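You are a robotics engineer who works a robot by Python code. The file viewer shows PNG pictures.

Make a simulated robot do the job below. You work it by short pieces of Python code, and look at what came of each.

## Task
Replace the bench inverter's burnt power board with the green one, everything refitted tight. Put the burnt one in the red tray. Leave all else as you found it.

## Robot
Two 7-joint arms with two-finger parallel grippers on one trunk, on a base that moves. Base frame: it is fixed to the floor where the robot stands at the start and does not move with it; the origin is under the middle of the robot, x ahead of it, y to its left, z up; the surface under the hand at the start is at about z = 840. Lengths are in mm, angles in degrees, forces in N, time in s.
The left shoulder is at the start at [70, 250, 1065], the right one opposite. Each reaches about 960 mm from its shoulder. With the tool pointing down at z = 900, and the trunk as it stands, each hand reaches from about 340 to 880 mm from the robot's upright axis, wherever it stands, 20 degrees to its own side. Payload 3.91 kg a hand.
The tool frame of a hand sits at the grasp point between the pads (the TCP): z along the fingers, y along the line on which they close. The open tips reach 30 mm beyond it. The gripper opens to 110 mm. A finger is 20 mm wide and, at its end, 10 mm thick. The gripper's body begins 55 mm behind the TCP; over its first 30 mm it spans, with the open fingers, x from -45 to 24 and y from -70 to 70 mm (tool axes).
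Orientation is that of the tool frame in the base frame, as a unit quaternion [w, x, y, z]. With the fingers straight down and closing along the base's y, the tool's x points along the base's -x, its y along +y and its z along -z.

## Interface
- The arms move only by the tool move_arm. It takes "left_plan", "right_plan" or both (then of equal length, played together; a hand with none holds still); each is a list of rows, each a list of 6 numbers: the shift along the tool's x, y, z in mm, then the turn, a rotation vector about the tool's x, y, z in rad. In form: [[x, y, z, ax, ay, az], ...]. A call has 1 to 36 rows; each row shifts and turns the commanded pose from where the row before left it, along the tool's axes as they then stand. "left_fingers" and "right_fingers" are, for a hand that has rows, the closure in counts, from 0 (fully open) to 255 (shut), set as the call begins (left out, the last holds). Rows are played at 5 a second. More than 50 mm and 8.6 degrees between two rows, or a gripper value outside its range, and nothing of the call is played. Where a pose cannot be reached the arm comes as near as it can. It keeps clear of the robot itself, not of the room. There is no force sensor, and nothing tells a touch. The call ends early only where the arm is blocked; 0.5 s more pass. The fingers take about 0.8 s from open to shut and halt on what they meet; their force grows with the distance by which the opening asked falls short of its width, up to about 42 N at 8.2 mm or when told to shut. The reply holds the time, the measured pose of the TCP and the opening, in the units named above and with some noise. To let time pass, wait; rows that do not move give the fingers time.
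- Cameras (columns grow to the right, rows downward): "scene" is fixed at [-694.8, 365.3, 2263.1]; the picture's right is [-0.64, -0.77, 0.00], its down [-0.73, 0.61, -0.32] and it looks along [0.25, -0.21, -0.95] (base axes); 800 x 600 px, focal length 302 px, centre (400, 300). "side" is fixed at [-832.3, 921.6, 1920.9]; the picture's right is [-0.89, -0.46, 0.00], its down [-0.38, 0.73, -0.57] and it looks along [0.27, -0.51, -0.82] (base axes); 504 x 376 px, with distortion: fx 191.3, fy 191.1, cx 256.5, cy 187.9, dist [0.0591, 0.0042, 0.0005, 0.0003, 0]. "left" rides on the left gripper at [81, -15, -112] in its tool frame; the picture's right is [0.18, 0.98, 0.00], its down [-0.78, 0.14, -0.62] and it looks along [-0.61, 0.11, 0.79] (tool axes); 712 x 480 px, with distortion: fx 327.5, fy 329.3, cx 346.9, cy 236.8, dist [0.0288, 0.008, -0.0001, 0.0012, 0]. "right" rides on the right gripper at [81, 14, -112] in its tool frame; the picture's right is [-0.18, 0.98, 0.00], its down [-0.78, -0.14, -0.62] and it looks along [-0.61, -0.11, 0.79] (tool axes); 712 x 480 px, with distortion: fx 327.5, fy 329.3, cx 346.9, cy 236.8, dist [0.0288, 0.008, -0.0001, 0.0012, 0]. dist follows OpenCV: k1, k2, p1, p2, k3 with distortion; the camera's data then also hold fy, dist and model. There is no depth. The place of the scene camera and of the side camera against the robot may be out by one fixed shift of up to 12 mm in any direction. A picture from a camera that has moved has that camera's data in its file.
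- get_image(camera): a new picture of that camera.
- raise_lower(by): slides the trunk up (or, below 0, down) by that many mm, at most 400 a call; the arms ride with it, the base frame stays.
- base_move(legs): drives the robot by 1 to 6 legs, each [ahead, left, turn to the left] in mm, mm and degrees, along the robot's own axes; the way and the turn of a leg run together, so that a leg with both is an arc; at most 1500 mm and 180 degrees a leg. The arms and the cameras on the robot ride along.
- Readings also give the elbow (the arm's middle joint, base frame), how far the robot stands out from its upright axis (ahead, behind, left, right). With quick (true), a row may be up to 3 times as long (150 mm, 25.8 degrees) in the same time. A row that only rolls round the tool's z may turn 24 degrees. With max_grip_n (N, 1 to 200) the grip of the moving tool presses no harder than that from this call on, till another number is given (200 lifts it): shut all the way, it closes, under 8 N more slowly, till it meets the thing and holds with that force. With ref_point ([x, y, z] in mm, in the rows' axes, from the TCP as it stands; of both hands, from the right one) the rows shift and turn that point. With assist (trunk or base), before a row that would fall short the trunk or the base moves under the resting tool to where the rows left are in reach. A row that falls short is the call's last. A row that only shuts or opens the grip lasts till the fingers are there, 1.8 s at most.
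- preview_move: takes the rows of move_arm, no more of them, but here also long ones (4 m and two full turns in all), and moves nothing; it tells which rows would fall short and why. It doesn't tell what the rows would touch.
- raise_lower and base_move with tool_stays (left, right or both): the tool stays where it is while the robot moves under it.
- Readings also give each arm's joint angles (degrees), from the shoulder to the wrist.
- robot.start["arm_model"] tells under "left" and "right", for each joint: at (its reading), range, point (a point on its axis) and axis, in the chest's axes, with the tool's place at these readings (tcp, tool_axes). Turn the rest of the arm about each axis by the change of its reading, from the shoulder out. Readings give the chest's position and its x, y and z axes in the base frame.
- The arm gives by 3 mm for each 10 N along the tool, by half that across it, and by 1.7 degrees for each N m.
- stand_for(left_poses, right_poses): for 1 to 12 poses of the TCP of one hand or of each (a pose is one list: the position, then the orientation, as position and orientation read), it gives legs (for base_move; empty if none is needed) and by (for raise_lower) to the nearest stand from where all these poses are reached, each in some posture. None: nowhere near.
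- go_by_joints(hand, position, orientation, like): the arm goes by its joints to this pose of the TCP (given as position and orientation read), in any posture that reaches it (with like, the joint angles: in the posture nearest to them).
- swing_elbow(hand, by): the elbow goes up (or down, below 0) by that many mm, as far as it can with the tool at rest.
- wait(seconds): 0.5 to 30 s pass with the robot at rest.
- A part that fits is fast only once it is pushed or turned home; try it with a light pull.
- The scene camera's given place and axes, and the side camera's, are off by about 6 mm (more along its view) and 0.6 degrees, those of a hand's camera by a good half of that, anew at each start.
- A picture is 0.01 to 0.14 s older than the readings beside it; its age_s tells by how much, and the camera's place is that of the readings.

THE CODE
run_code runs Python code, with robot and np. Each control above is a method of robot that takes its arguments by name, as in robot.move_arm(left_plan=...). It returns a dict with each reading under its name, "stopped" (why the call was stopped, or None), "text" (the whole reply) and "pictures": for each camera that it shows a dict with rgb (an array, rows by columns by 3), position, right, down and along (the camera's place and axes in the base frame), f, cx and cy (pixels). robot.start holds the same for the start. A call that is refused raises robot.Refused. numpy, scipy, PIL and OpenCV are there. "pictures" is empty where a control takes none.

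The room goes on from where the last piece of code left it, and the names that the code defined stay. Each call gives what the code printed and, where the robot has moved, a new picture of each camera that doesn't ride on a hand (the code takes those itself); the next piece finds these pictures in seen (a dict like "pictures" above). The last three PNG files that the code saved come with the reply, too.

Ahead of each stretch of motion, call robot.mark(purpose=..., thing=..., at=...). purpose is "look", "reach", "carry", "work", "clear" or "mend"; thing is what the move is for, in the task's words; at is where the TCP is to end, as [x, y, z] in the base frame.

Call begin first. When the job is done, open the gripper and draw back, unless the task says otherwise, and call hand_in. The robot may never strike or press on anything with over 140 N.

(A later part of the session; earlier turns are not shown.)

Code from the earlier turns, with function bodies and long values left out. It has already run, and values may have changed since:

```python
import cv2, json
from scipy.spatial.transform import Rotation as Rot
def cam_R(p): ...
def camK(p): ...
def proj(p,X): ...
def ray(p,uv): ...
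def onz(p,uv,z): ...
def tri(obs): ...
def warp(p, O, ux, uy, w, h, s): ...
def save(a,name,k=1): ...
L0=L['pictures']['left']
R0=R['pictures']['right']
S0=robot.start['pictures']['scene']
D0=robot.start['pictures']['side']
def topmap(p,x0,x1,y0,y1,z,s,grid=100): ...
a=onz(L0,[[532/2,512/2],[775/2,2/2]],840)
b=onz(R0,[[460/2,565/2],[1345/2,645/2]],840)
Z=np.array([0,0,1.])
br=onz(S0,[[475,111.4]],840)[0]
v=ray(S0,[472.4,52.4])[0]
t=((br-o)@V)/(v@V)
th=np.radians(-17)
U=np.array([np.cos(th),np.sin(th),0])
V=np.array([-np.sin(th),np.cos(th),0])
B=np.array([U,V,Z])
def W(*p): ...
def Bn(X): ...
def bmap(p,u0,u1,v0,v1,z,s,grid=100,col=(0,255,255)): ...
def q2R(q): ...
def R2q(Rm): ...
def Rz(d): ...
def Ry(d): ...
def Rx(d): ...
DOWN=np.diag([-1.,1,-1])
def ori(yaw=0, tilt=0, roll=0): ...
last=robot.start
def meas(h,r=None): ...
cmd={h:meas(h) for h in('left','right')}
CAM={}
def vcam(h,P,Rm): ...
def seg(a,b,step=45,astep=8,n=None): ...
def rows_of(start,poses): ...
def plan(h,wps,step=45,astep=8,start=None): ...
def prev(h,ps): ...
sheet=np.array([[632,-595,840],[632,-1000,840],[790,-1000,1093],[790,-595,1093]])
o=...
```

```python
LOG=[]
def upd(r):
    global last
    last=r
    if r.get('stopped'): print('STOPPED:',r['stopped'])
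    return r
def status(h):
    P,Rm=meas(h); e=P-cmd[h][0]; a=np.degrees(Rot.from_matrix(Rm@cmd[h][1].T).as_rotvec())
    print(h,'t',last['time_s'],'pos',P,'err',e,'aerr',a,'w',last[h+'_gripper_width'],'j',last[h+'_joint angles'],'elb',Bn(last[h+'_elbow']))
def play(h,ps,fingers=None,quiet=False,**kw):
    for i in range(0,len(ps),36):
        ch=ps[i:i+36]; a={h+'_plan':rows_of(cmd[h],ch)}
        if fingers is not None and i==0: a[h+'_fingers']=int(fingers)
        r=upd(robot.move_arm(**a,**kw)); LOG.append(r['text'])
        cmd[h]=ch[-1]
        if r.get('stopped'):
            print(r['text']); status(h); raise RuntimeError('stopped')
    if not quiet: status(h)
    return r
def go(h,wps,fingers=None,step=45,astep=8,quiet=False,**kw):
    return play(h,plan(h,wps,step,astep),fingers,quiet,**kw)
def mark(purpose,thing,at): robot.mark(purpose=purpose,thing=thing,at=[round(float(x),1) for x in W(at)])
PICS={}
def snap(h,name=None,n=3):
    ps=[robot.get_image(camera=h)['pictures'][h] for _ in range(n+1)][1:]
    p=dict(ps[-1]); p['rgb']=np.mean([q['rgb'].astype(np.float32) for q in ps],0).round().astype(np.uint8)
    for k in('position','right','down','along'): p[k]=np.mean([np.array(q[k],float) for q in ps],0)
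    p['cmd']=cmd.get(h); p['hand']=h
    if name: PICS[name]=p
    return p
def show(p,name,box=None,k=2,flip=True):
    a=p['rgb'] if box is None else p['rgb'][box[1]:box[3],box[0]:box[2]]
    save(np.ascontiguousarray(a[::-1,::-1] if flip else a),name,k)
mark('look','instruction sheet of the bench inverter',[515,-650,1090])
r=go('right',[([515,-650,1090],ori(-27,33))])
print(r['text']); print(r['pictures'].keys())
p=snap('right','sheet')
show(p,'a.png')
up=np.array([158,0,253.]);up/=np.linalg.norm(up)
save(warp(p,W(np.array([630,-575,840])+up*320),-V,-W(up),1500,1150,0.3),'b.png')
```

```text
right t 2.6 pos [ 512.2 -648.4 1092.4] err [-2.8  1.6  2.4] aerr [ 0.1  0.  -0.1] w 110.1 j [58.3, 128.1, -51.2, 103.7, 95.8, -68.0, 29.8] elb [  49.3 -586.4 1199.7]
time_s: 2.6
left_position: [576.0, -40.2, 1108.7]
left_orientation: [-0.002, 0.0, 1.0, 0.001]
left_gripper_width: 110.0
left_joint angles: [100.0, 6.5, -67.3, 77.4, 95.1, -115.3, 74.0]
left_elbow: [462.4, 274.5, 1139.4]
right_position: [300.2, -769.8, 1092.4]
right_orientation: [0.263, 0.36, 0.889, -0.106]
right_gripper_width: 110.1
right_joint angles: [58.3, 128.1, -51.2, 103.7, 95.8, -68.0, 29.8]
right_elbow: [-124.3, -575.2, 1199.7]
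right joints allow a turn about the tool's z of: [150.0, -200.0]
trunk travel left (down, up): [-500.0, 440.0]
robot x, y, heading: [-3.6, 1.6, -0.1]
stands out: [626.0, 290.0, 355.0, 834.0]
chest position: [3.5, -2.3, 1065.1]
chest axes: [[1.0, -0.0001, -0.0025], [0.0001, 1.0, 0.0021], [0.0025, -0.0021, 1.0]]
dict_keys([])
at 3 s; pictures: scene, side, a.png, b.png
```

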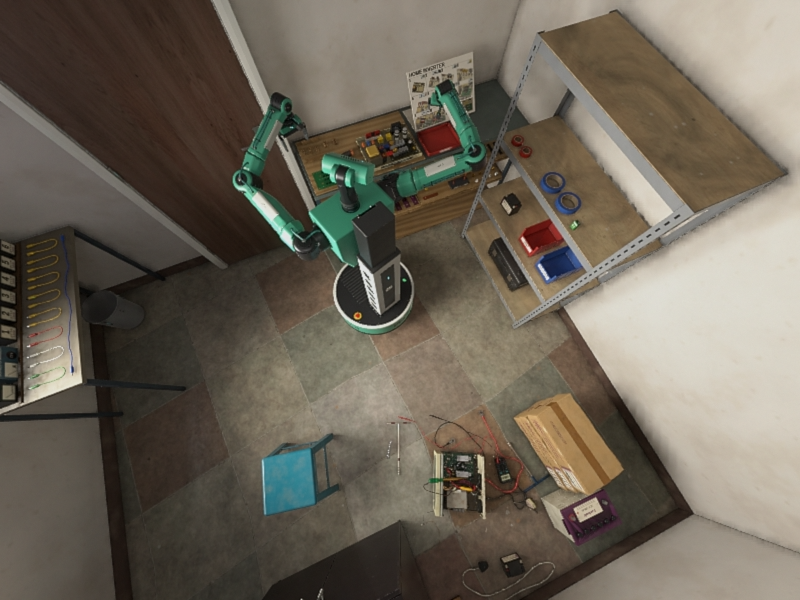

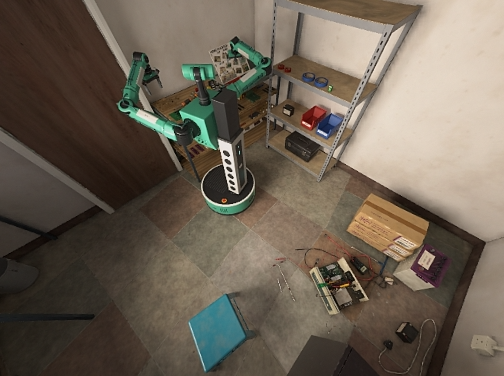

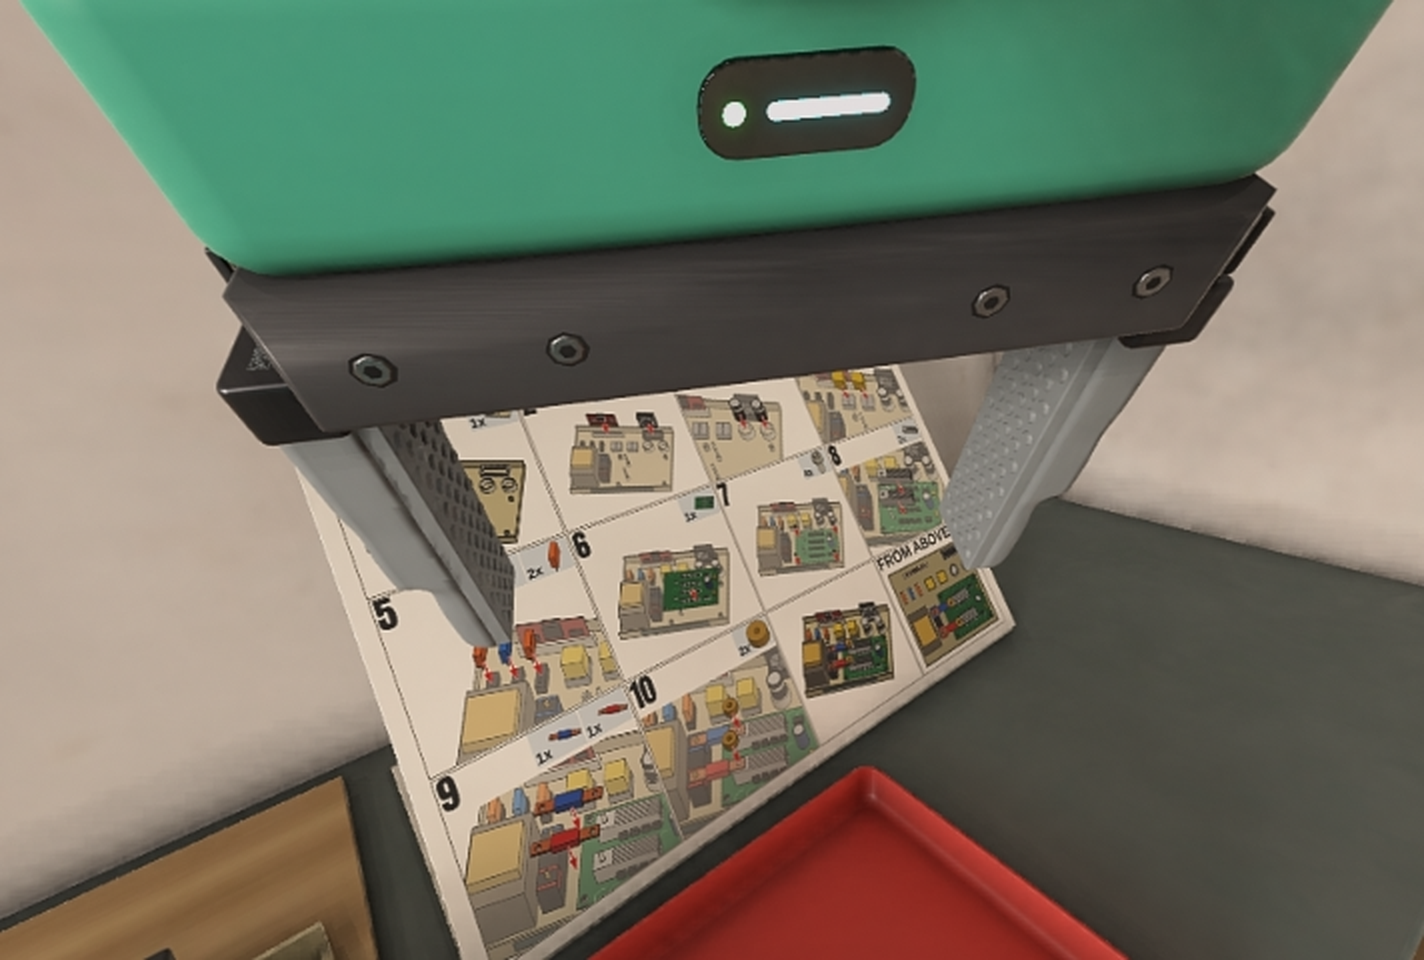

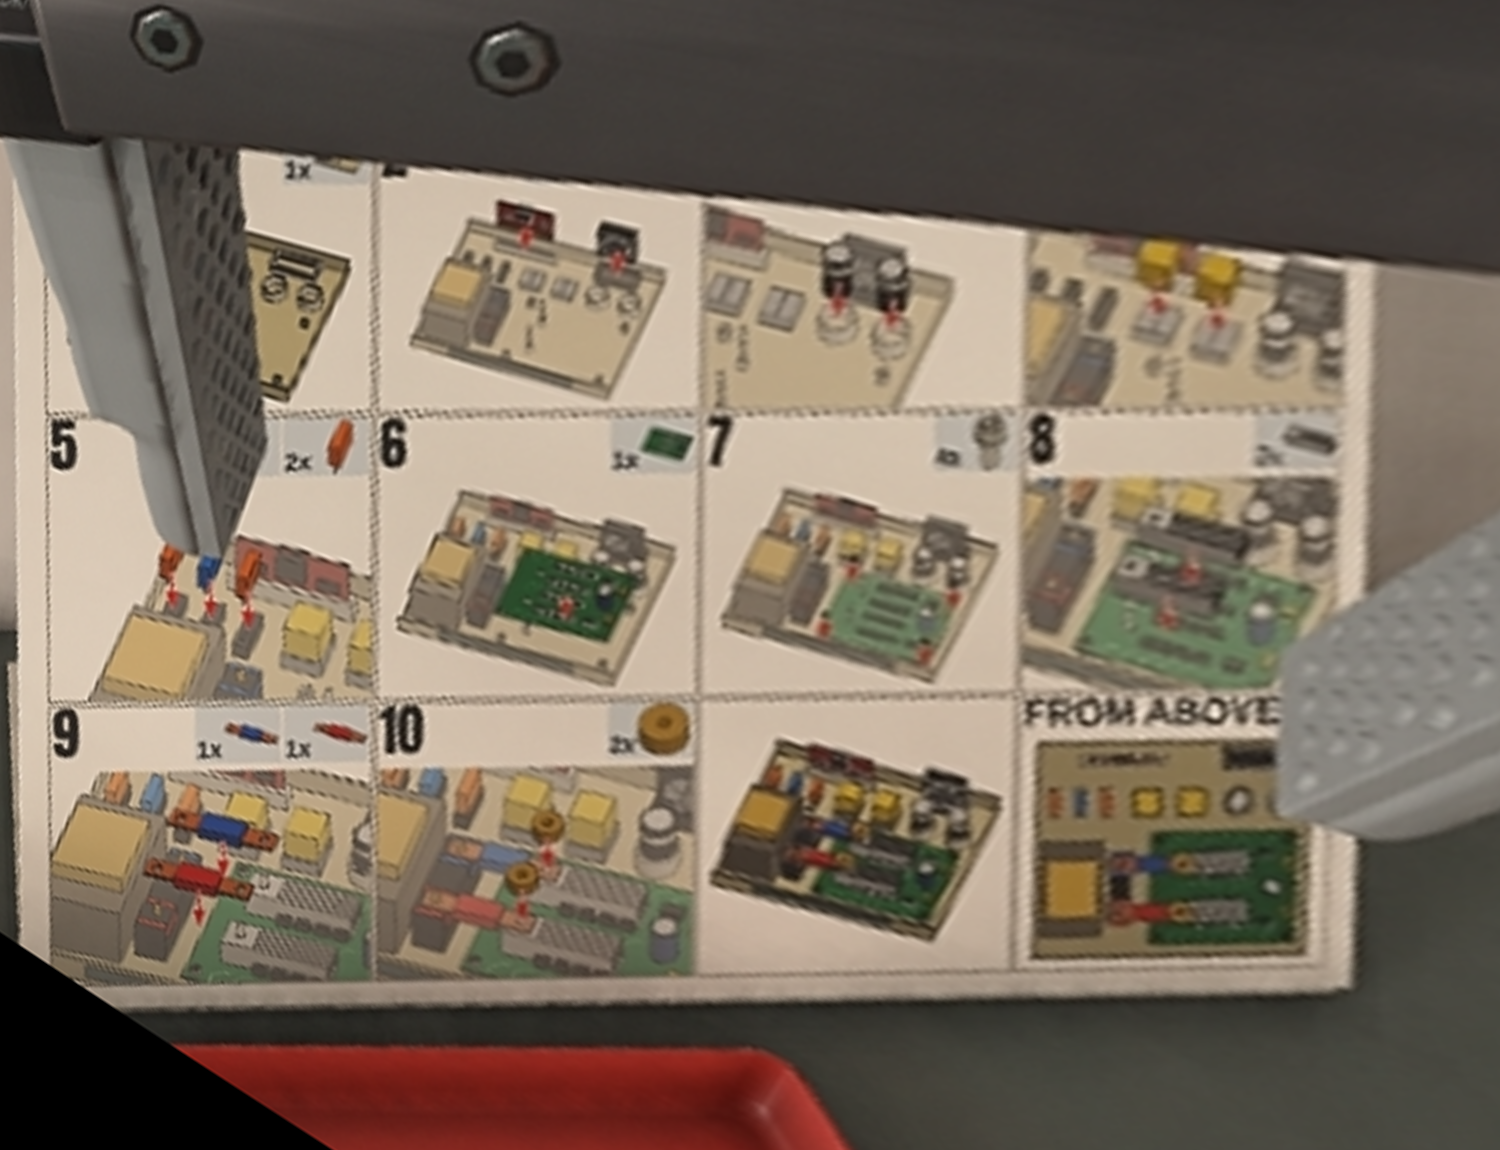

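```python
mark('reach','front thumb nut',[480,-390,1010])
r=go('right',[([480,-390,1010],ori(0,0))],fingers=130)
p=snap('right','inv1')
show(p,'a.png')
save(bmap(p,430,680,-560,-200,860,0.25,50),'b.png')
```

```text
right t 5.0 pos [ 477.2 -389.4 1011.4] err [-2.8  0.6  1.4] aerr [-0.2 -0.  -0.4] w 53.6 j [40.8, 113.0, -29.4, 123.9, 111.4, -91.3, 38.0] elb [ 167.6 -600.4 1188.4]
at 5 s; pictures: scene, side, a.png, b.png
```

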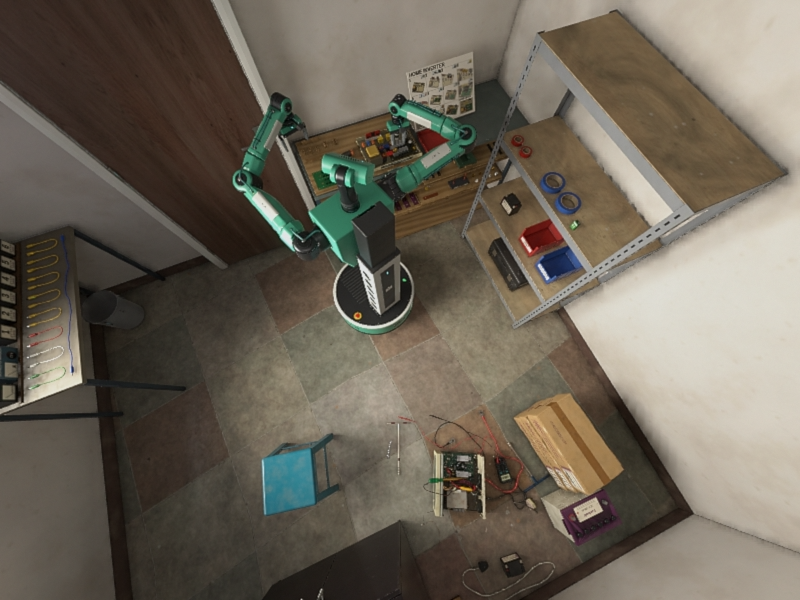

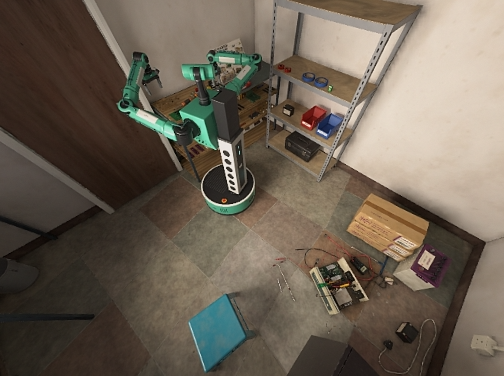

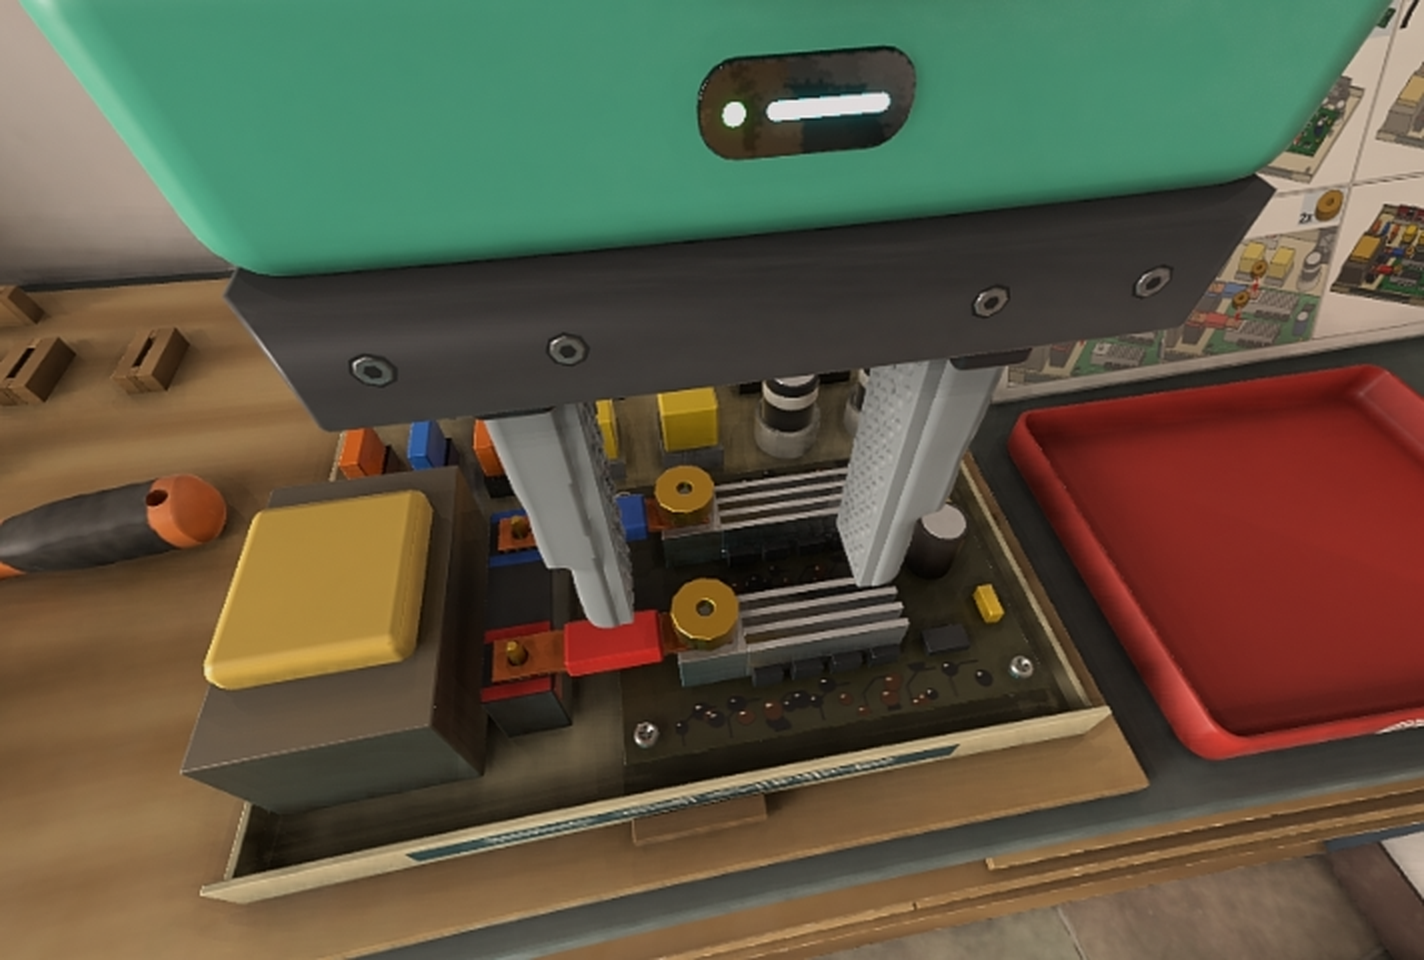

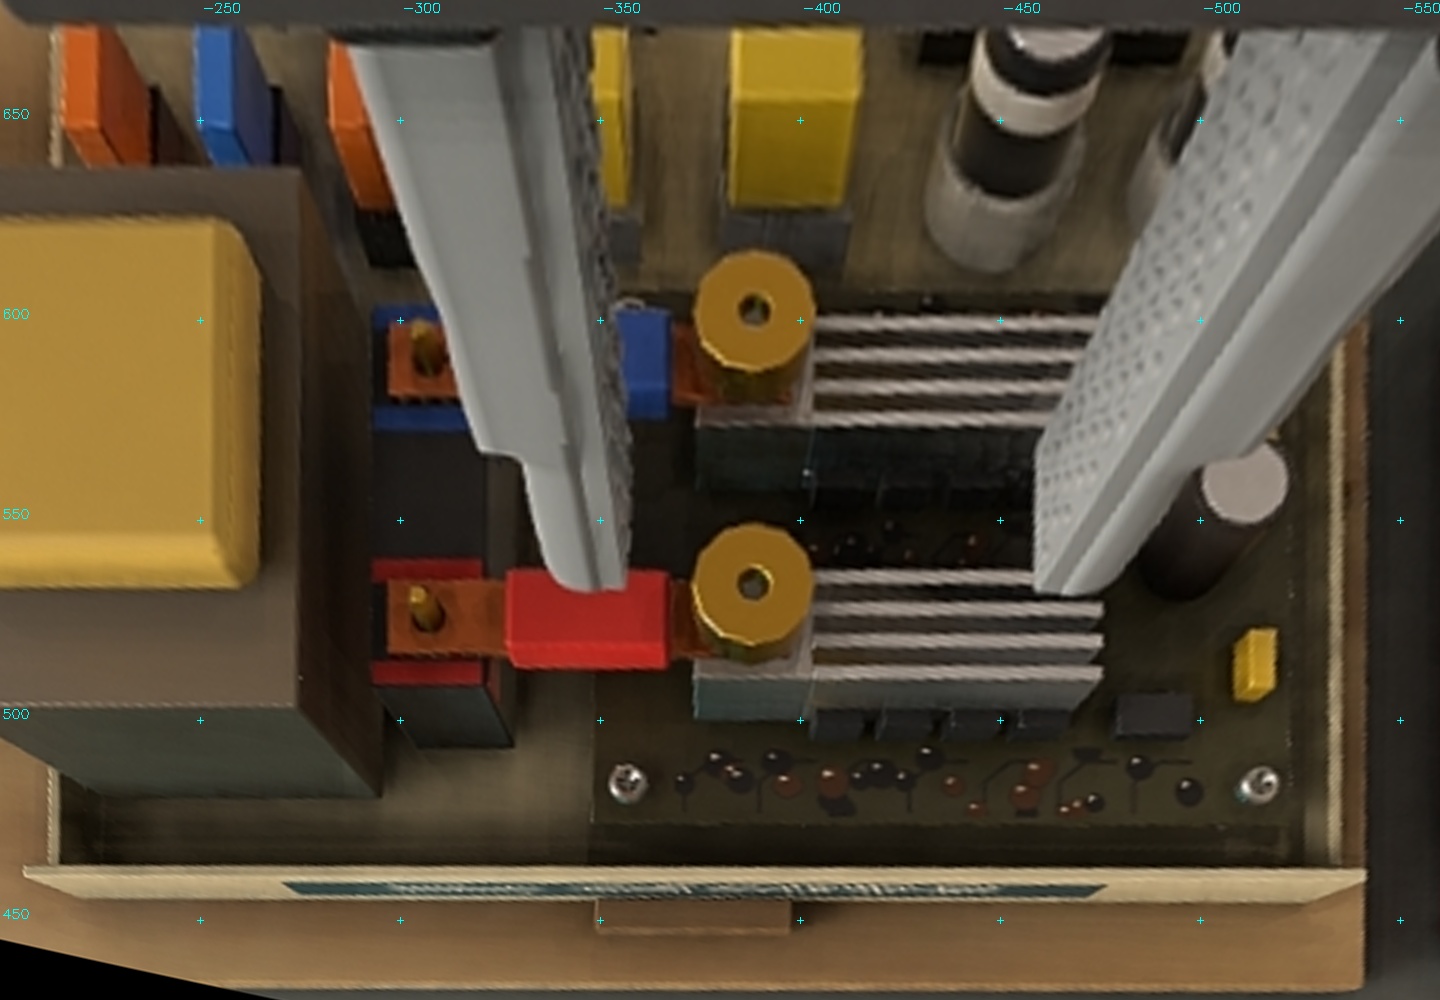

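```python
rs=[robot.get_image(camera='right') for _ in range(8)]
print(rs[0].keys())
print(np.array([r['pictures']['right']['position'] for r in rs]))
print(np.array([r['pictures']['right']['along'] for r in rs])*1000)
print(last['right_position'],last['right_orientation'])
PICS['R0']=R0; PICS['L0']=L0
def f2(x,y): return [(1424-x)/2-0.25,(960-y)/2-0.25]   # from flipped 2x view
def n2(x,y): return [x/2-0.25,y/2-0.25]
I=PICS['inv1']
for nm,a,b in(('nutF',(705,607),(792,57)),('nutB',(684,487),(762,221)),('cap',(942,522),(498,100)),('studR',(513,645),(977,81)),('studB',(515,521),(925,238)),
   ('trafo corner',(455,466),(968,306)),('coil',(422,494),(1010,272)),('fin',(903,588),(577,38)),('yellow',(992,588),(466,15))):
    X,e=tri([(I,f2(*a)),(R0,n2(*b))]); print(nm,Bn(X),e)
X,e=tri([(I,f2(1147,787)),(S0,[427.0,159.])]); print(Bn(X),e)
for nm,a,b in(('tip handle hole',(1186,373),None),):pass
X,e=tri([(R0,n2(1328,464)),(L0,n2(350,219))]); print('hole',Bn(X),e)
X,e=tri([(R0,n2(1396,470)),(L0,n2(429,256))]); print('hole',Bn(X),e)
X,e=tri([(R0,n2(1398,293)),(L0,n2(655,154))]); print('x',Bn(X),e)
X,e=tri([(R0,n2(1186,373)),(I,f2(157,497))]); print('handle hole',Bn(X),e)
```

```text
dict_keys(['stopped', 'text', 'taken', 'pictures'])
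[[ 270.5 -472.3 1123.9]
 [ 270.5 -472.3 1123.9]
 [ 270.5 -472.3 1123.9]
 [ 270.5 -472.3 1123.9]
 [ 270.5 -472.3 1123.9]
 [ 270.5 -472.3 1123.9]
 [ 270.5 -472.3 1123.9]
 [ 270.5 -472.3 1123.9]]
[[ 546.2 -287.9 -786.7]
 [ 546.2 -287.9 -786.7]
 [ 546.2 -287.9 -786.7]
 [ 546.2 -287.9 -786.7]
 [ 546.2 -287.9 -786.7]
 [ 546.2 -287.9 -786.7]
 [ 546.2 -287.9 -786.7]
 [ 546.2 -287.9 -786.7]]
[342.5, -511.9, 1011.4] [0.0, 0.151, 0.989, -0.002]
nutF [ 510.  -385.2  907.7] [0.14, 0.14]
nutB [ 565.6 -385.4  908.5] [0.01, 0.01]
cap [ 538.1 -491.9  894.9] [0.16, 0.16]
studR [ 510.5 -315.5  902. ] [0.1, 0.1]
studB [ 567.2 -314.4  899.9] [0.11, 0.11]
trafo corner [ 588.  -293.4  915.6] [0.77, 0.77]
coil [ 570.2 -284.6  921.5] [0.41, 0.41]
fin [ 514.1 -464.5  890.7] [2.08, 2.08]
yellow [ 513.9 -507.5  877.2] [1.6, 1.6]
[ 433.8 -542.4  843.1] [6.2, 6.2]
hole [677.  -21.3 859.8] [5.12, 5.12]
hole [677.5  20.2 858.8] [4.95, 4.95]
x [615.5 117.5 699.4] [13.34, 13.34]
handle hole [ 625.1 -151.8  879.5] [0.08, 0.08]
at 5 s; pictures: none, as the robot has not moved
```

```python
def crop(p,c,half=40,k=8,pts=None,flip=False,gamma=1.0,ticks=10):
    hx,hy=(half,half) if np.isscalar(half) else half
    x0=int(round(c[0]))-hx; y0=int(round(c[1]))-hy
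    M=np.array([[k,0,-x0*k+ (k-1)/2],[0,k,-y0*k+(k-1)/2]],float)
    a=cv2.warpAffine(p['rgb'],M,(2*hx*k,2*hy*k),flags=cv2.INTER_CUBIC)
    if gamma!=1: a=(255*(a/255.)**gamma).astype(np.uint8)
    a=a.copy()
    T=lambda q:(int(round(M[0,0]*q[0]+M[0,2])),int(round(M[1,1]*q[1]+M[1,2])))
    if ticks:
      for x in range((x0//ticks+1)*ticks,x0+2*hx,ticks):
        i=T((x,0))[0]; cv2.line(a,(i,0),(i,6),(0,255,255),1); cv2.putText(a,str(x),(i-12,18),0,0.4,(0,255,255),1)
      for y in range((y0//ticks+1)*ticks,y0+2*hy,ticks):
        j=T((0,y))[1]; cv2.line(a,(0,j),(6,j),(0,255,255),1); cv2.putText(a,str(y),(8,j+4),0,0.4,(0,255,255),1)
    if pts is not None:
        for q in pts:
            if np.isfinite(q).all(): cv2.drawMarker(a,T(q),(255,0,255),0,7,1)
    return a
def toolcam(h,rgb=None):
    p=dict(L0 if h=='left' else R0); c,A=CAM[h]
    p.update(position=c,right=A[:,0],down=A[:,1],along=A[:,2]); 
    if rgb is not None:p['rgb']=rgb
    return p
def fing(w,s): return np.array([[x,s*w/2,z] for x in(-10,10) for z in(30,20,10,0,-10,-20)])
print(CAM['right'][0])
P,Rm=meas('right'); print(Rm.T@(Bn(I['position'])-P), 1000*(Rm.T@B@cam_R(I).T).T)
tc=toolcam('right')
ims=[]
for p,w in((R0,110.1),(I,53.6)):
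    row=[]
    for s in(-1,1):
        q=proj(tc,fing(w,s)); row.append(crop(p,q.mean(0)-[0,8],(48,40),8,q))
    ims.append(np.hstack(row))
save(np.vstack(ims),'a.png')
```

```text
[  81.4   15.2 -112.7]
[  80.5   15.9 -112.6] [[-175.   984.6    1.1]
 [-775.4 -137.1 -616.3]
 [-606.8 -108.7  787.5]]
at 5 s; pictures: a.png
```

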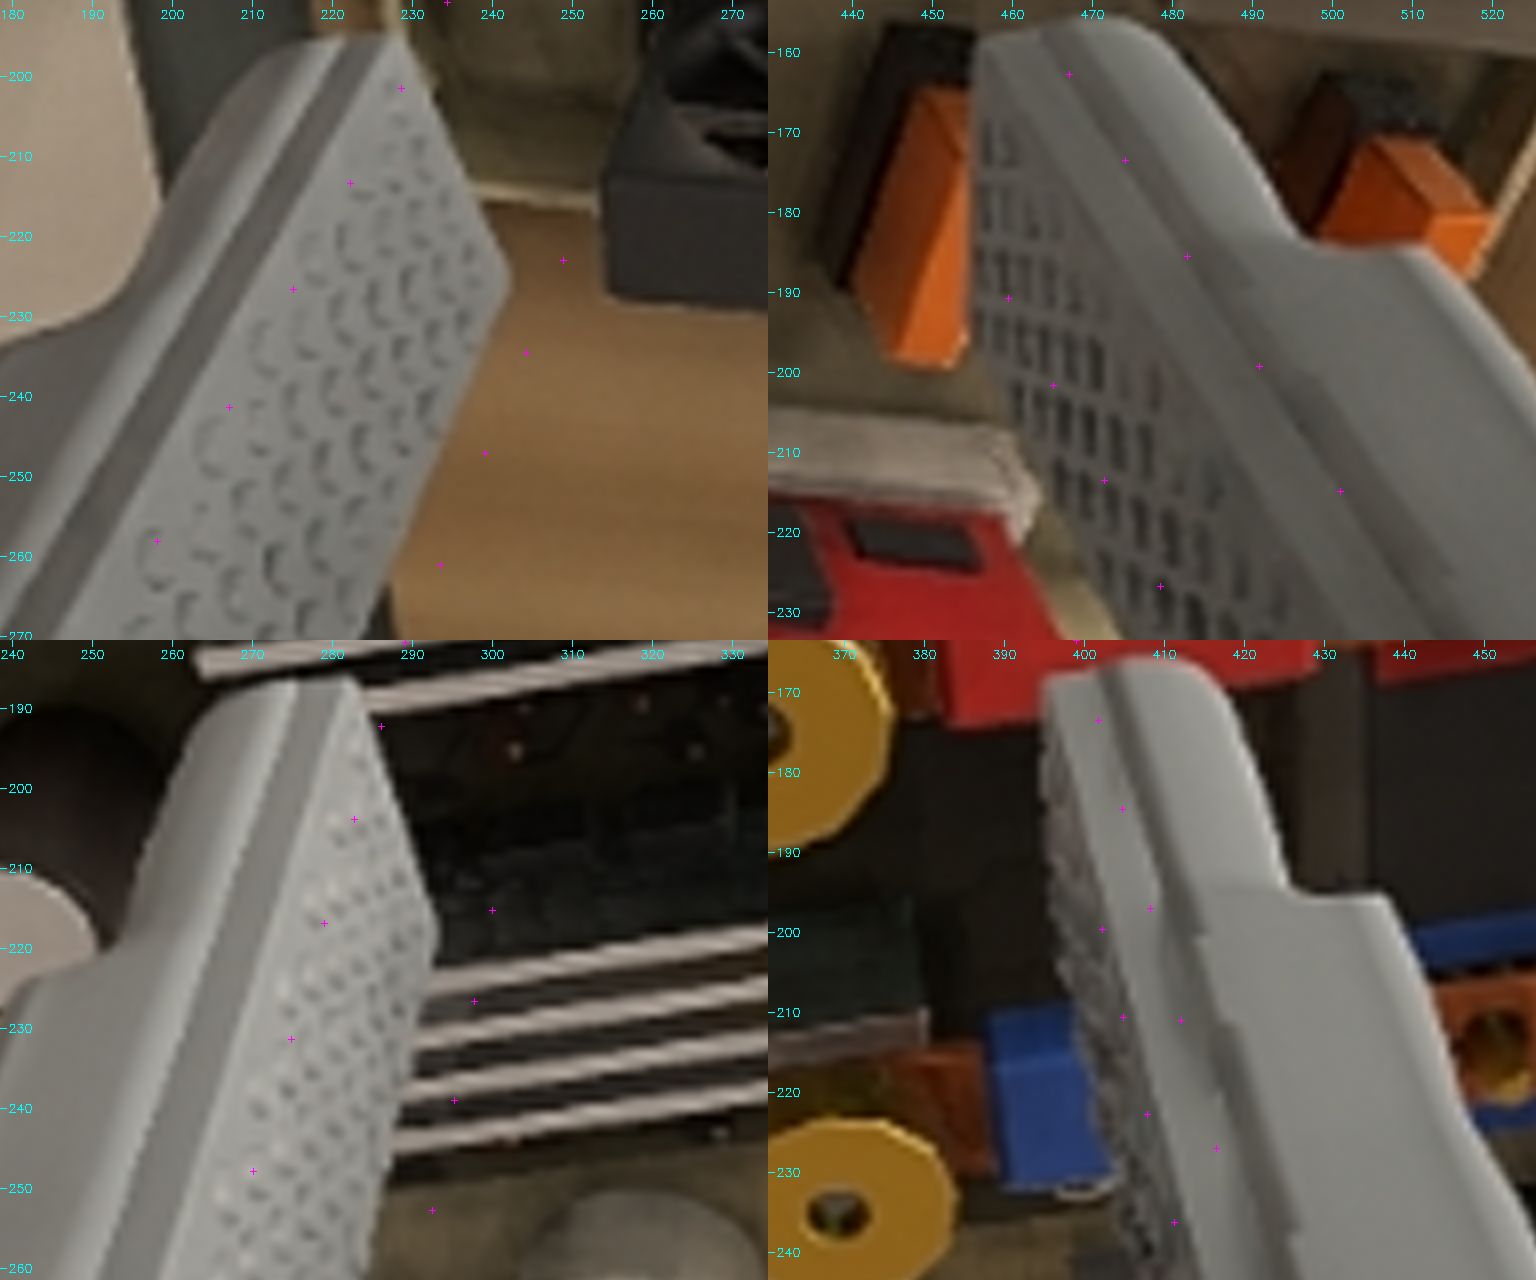

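```python
from scipy.optimize import least_squares
def rigid(d): return np.array(d[:3]),Rot.from_rotvec(np.radians(d[3:6])).as_matrix()
# given mount (average of reading-vs-camera pairs)
MP={'left':[CAM['left']],'right':[CAM['right'],(Rm.T@(Bn(I['position'])-P), Rm.T@B@cam_R(I).T)]}
def mount(h):
    return np.mean([m[0] for m in MP[h]],0), Rot.from_matrix(np.array([m[1] for m in MP[h]])).mean().as_matrix()
DELTA={'left':np.zeros(6),'right':np.zeros(6)}   # camera-frame correction
R0['hand']='right';L0['hand']='left'
def cc(p,d=None,e=None):
    # corrected camera, expressed in BENCH axes
    d=DELTA[p['hand']] if d is None else d
    t,r=rigid(d); A=B@cam_R(p).T; u_,_,vt=np.linalg.svd(A); A=u_@vt
    c=Bn(p['position'])+A@t; A=A@r
    if e is not None:
        t2,r2=rigid(e); c=c+t2; A=r2@A
    q=dict(p); q.update(position=c,right=A[:,0],down=A[:,1],along=A[:,2]); return q
def tcam(h,d=None,rgb=None):
    d=DELTA[h] if d is None else d
    c,A=mount(h); t,r=rigid(d); c=c+A@t; A=A@r
    q=dict(L0 if h=='left' else R0); q.update(position=c,right=A[:,0],down=A[:,1],along=A[:,2])
    if rgb is not None:q['rgb']=rgb
    return q
FO=[([10,-55.05,30],(228.7,194.2)),([-10,-55.05,30],(243.0,226)),([10,55.05,30],(455.3,157.6)),([-10,55.05,30],(454.8,195.5)),
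    ([10,-26.8,30],(282.7,185.7)),([-10,-26.8,30],(293.7,218.3)),([10,26.8,30],(394.5,167.8)),([-10,26.8,30],(394.8,203.5))]
def res(d):
    tc=tcam('right',d); r=[(proj(tc,X)[0]-uv)/0.8 for X,uv in FO]
    return np.r_[np.concatenate(r),d[:3]/2.0,d[3:]/0.25]
s=least_squares(res,np.zeros(6)); print(np.round(s.x,2).tolist(),res(s.x)[:16]*0.8)
DELTA['right']=s.x
print(tcam('right')['position'])
for nm,a,b in(('nutF',(705,607),(792,57)),('nutB',(684,487),(762,221)),('cap',(942,522),(498,100)),('studR',(513,645),(977,81)),('studB',(515,521),(925,238)),('trafo corner',(455,466),(968,306)),('coil',(422,494),(1010,272))):
    X,e=tri([(cc(I),f2(*a)),(cc(R0),n2(*b))]); print(nm,X,e)
def bm(p,u0,u1,v0,v1,z,s,grid=50,col=(0,255,255),gamma=1):
    # top map from a camera already in bench axes
    w=int((v1-v0)/s);h=int((u1-u0)/s)
    a=warp(p,[u1,v1,z],[0,-1,0],[-1,0,0],w,h,s)
    a=(255*(a/255.)**gamma).astype(np.uint8).copy()
    if grid:
      for x in np.arange(np.ceil(u0/grid)*grid,u1,grid):
        j=int(round((u1-x)/s)); cv2.putText(a,str(int(x)),(2,j+4),0,0.45,col,1)
        for y in np.arange(np.ceil(v0/grid)*grid,v1,grid):
          i=int(round((v1-y)/s)); cv2.drawMarker(a,(i,j),col,0,5,1)
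      for y in np.arange(np.ceil(v0/grid)*grid,v1,grid):
        i=int(round((v1-y)/s)); cv2.putText(a,str(int(y)),(i-18,12),0,0.45,col,1)
    return a
save(np.vstack([bm(cc(p),480,590,-480,-280,907,0.15,10,gamma=0.7) for p in(I,R0)]),'a.png')
save(crop(I,(370,190),(130,70),5,gamma=0.6,ticks=20)[::-1,::-1].copy(),'b.png')
```

```text
[1.97, -2.09, 0.31, 0.05, 0.09, -0.16] [-0.6 -0.2 -0.   0.3 -0.1  0.  -0.8 -0.4  0.5 -0.4  0.6  0.5 -1.2 -0.1  1.9  0.2]
[  82.    17.7 -111.1]
nutF [ 508.1 -383.1  906.8] [0.36, 0.36]
nutB [ 563.6 -383.1  907.4] [0.48, 0.48]
cap [ 536.6 -489.5  893.8] [0.7, 0.7]
studR [ 508.3 -313.7  901.4] [0.54, 0.54]
studB [ 564.8 -312.4  899.1] [0.31, 0.31]
trafo corner [ 585.6 -291.3  914.6] [0.38, 0.38]
coil [ 567.7 -282.7  920.6] [0.03, 0.03]
at 5 s; pictures: a.png, b.png
```

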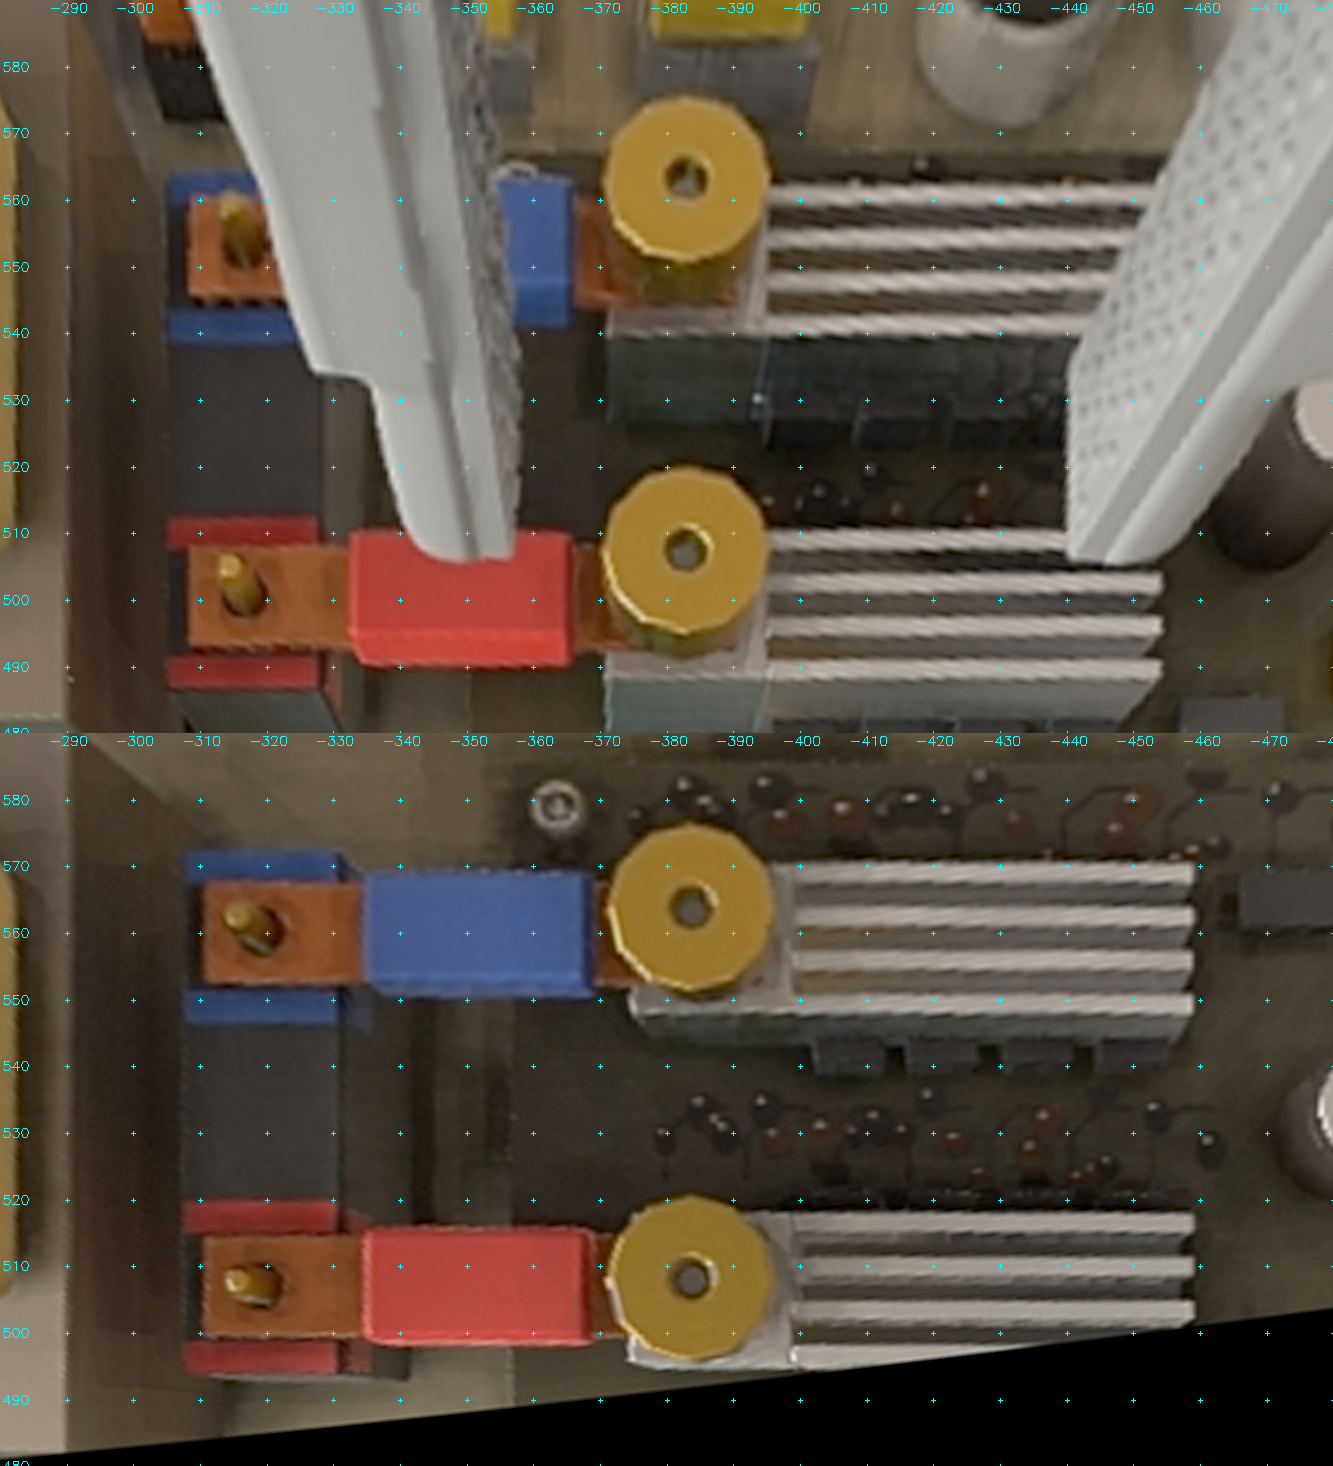

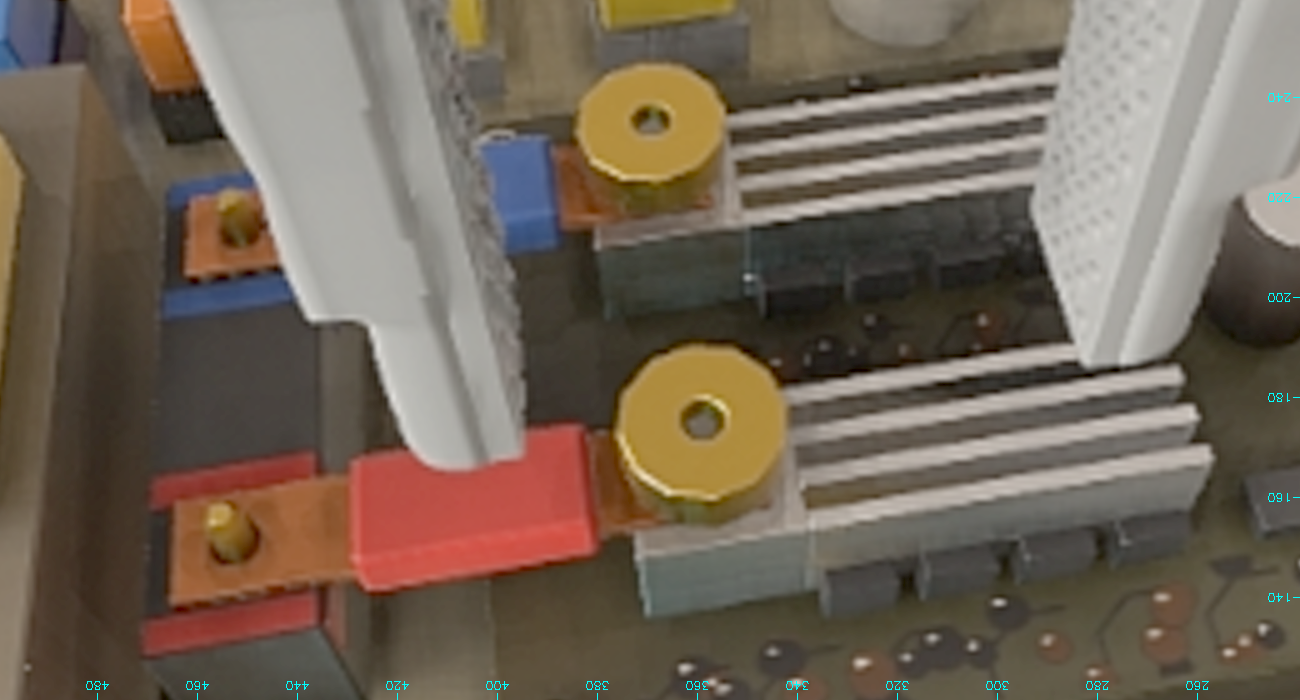

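```python
def cnt(w): return int(round(255*(1-w/110.)))
def campose(p):
    # TCP pose (bench axes) implied by the camera's given pose
    c,A=mount(p['hand']); Ac=B@cam_R(p).T; u_,_,vt=np.linalg.svd(Ac); Ac=u_@vt
    Rm=Ac@A.T; return Bn(p['position'])-Rm@c, Rm
def snap(h,name=None,n=2):
    ps=[robot.get_image(camera=h)['pictures'][h] for _ in range(n)]
    p=dict(ps[-1]); p['rgb']=np.mean([q['rgb'].astype(np.float32) for q in ps],0).round().astype(np.uint8)
    p['cmd']=cmd.get(h); p['hand']=h; p['meas']=meas(h); p['w']=last[h+'_gripper_width']; p['t']=last['time_s']
    P,Rm=p['meas']; Ac=B@cam_R(p).T; u_,_,vt=np.linalg.svd(Ac); Ac=u_@vt
    MP[h].append((Rm.T@(Bn(p['position'])-P),Rm.T@Ac))
    if name: PICS[name]=p
    return p
def resync(h,p=None,k=1.0):
    P,Rm=meas(h)
    if p is not None:
        P2,R2=campose(p); P=(P+P2)/2; Rm=Rot.from_matrix(np.array([Rm,R2])).mean().as_matrix()
    P0,R0_=cmd[h]
    cmd[h]=(P0+k*(P-P0), Rot.from_rotvec(k*Rot.from_matrix(Rm@R0_.T).as_rotvec()).as_matrix()@R0_)
resync('right',I)
NF=np.array([508.1,-383.1]); NB=np.array([563.6,-383.1])
ps=plan('right',[([*NF,946],ori(-120))],astep=8.4)
prev('right',ps)
mark('reach','front thumb nut',[*NF,946])
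play('right',ps,fingers=cnt(38))
p=snap('right','nf0')
print(MP['right'][-1][0], campose(p)[0])
a=robot.get_image(camera='right')['pictures']['right']['rgb'];b=robot.get_image(camera='right')['pictures']['right']['rgb'];print(np.abs(a.astype(int)-b).mean())
show(p,'a.png')
save(bm(cc(p),470,590,-450,-310,907,0.13,10,gamma=0.7),'b.png')
```

```text
every row is in reach
right t 8.5 pos [ 509.2 -383.6  946. ] err [ 1.1 -0.5  0. ] aerr [0.3 0.1 0.2] w 37.5 j [20.0, 117.0, -26.1, 122.4, 110.1, -73.5, 155.5] elb [ 203.5 -577.2 1236.1]
[  82.4   13.7 -112.6] [ 508.7 -382.1  945.9]
1.4337449282147317
at 8 s; pictures: scene, side, a.png, b.png
```

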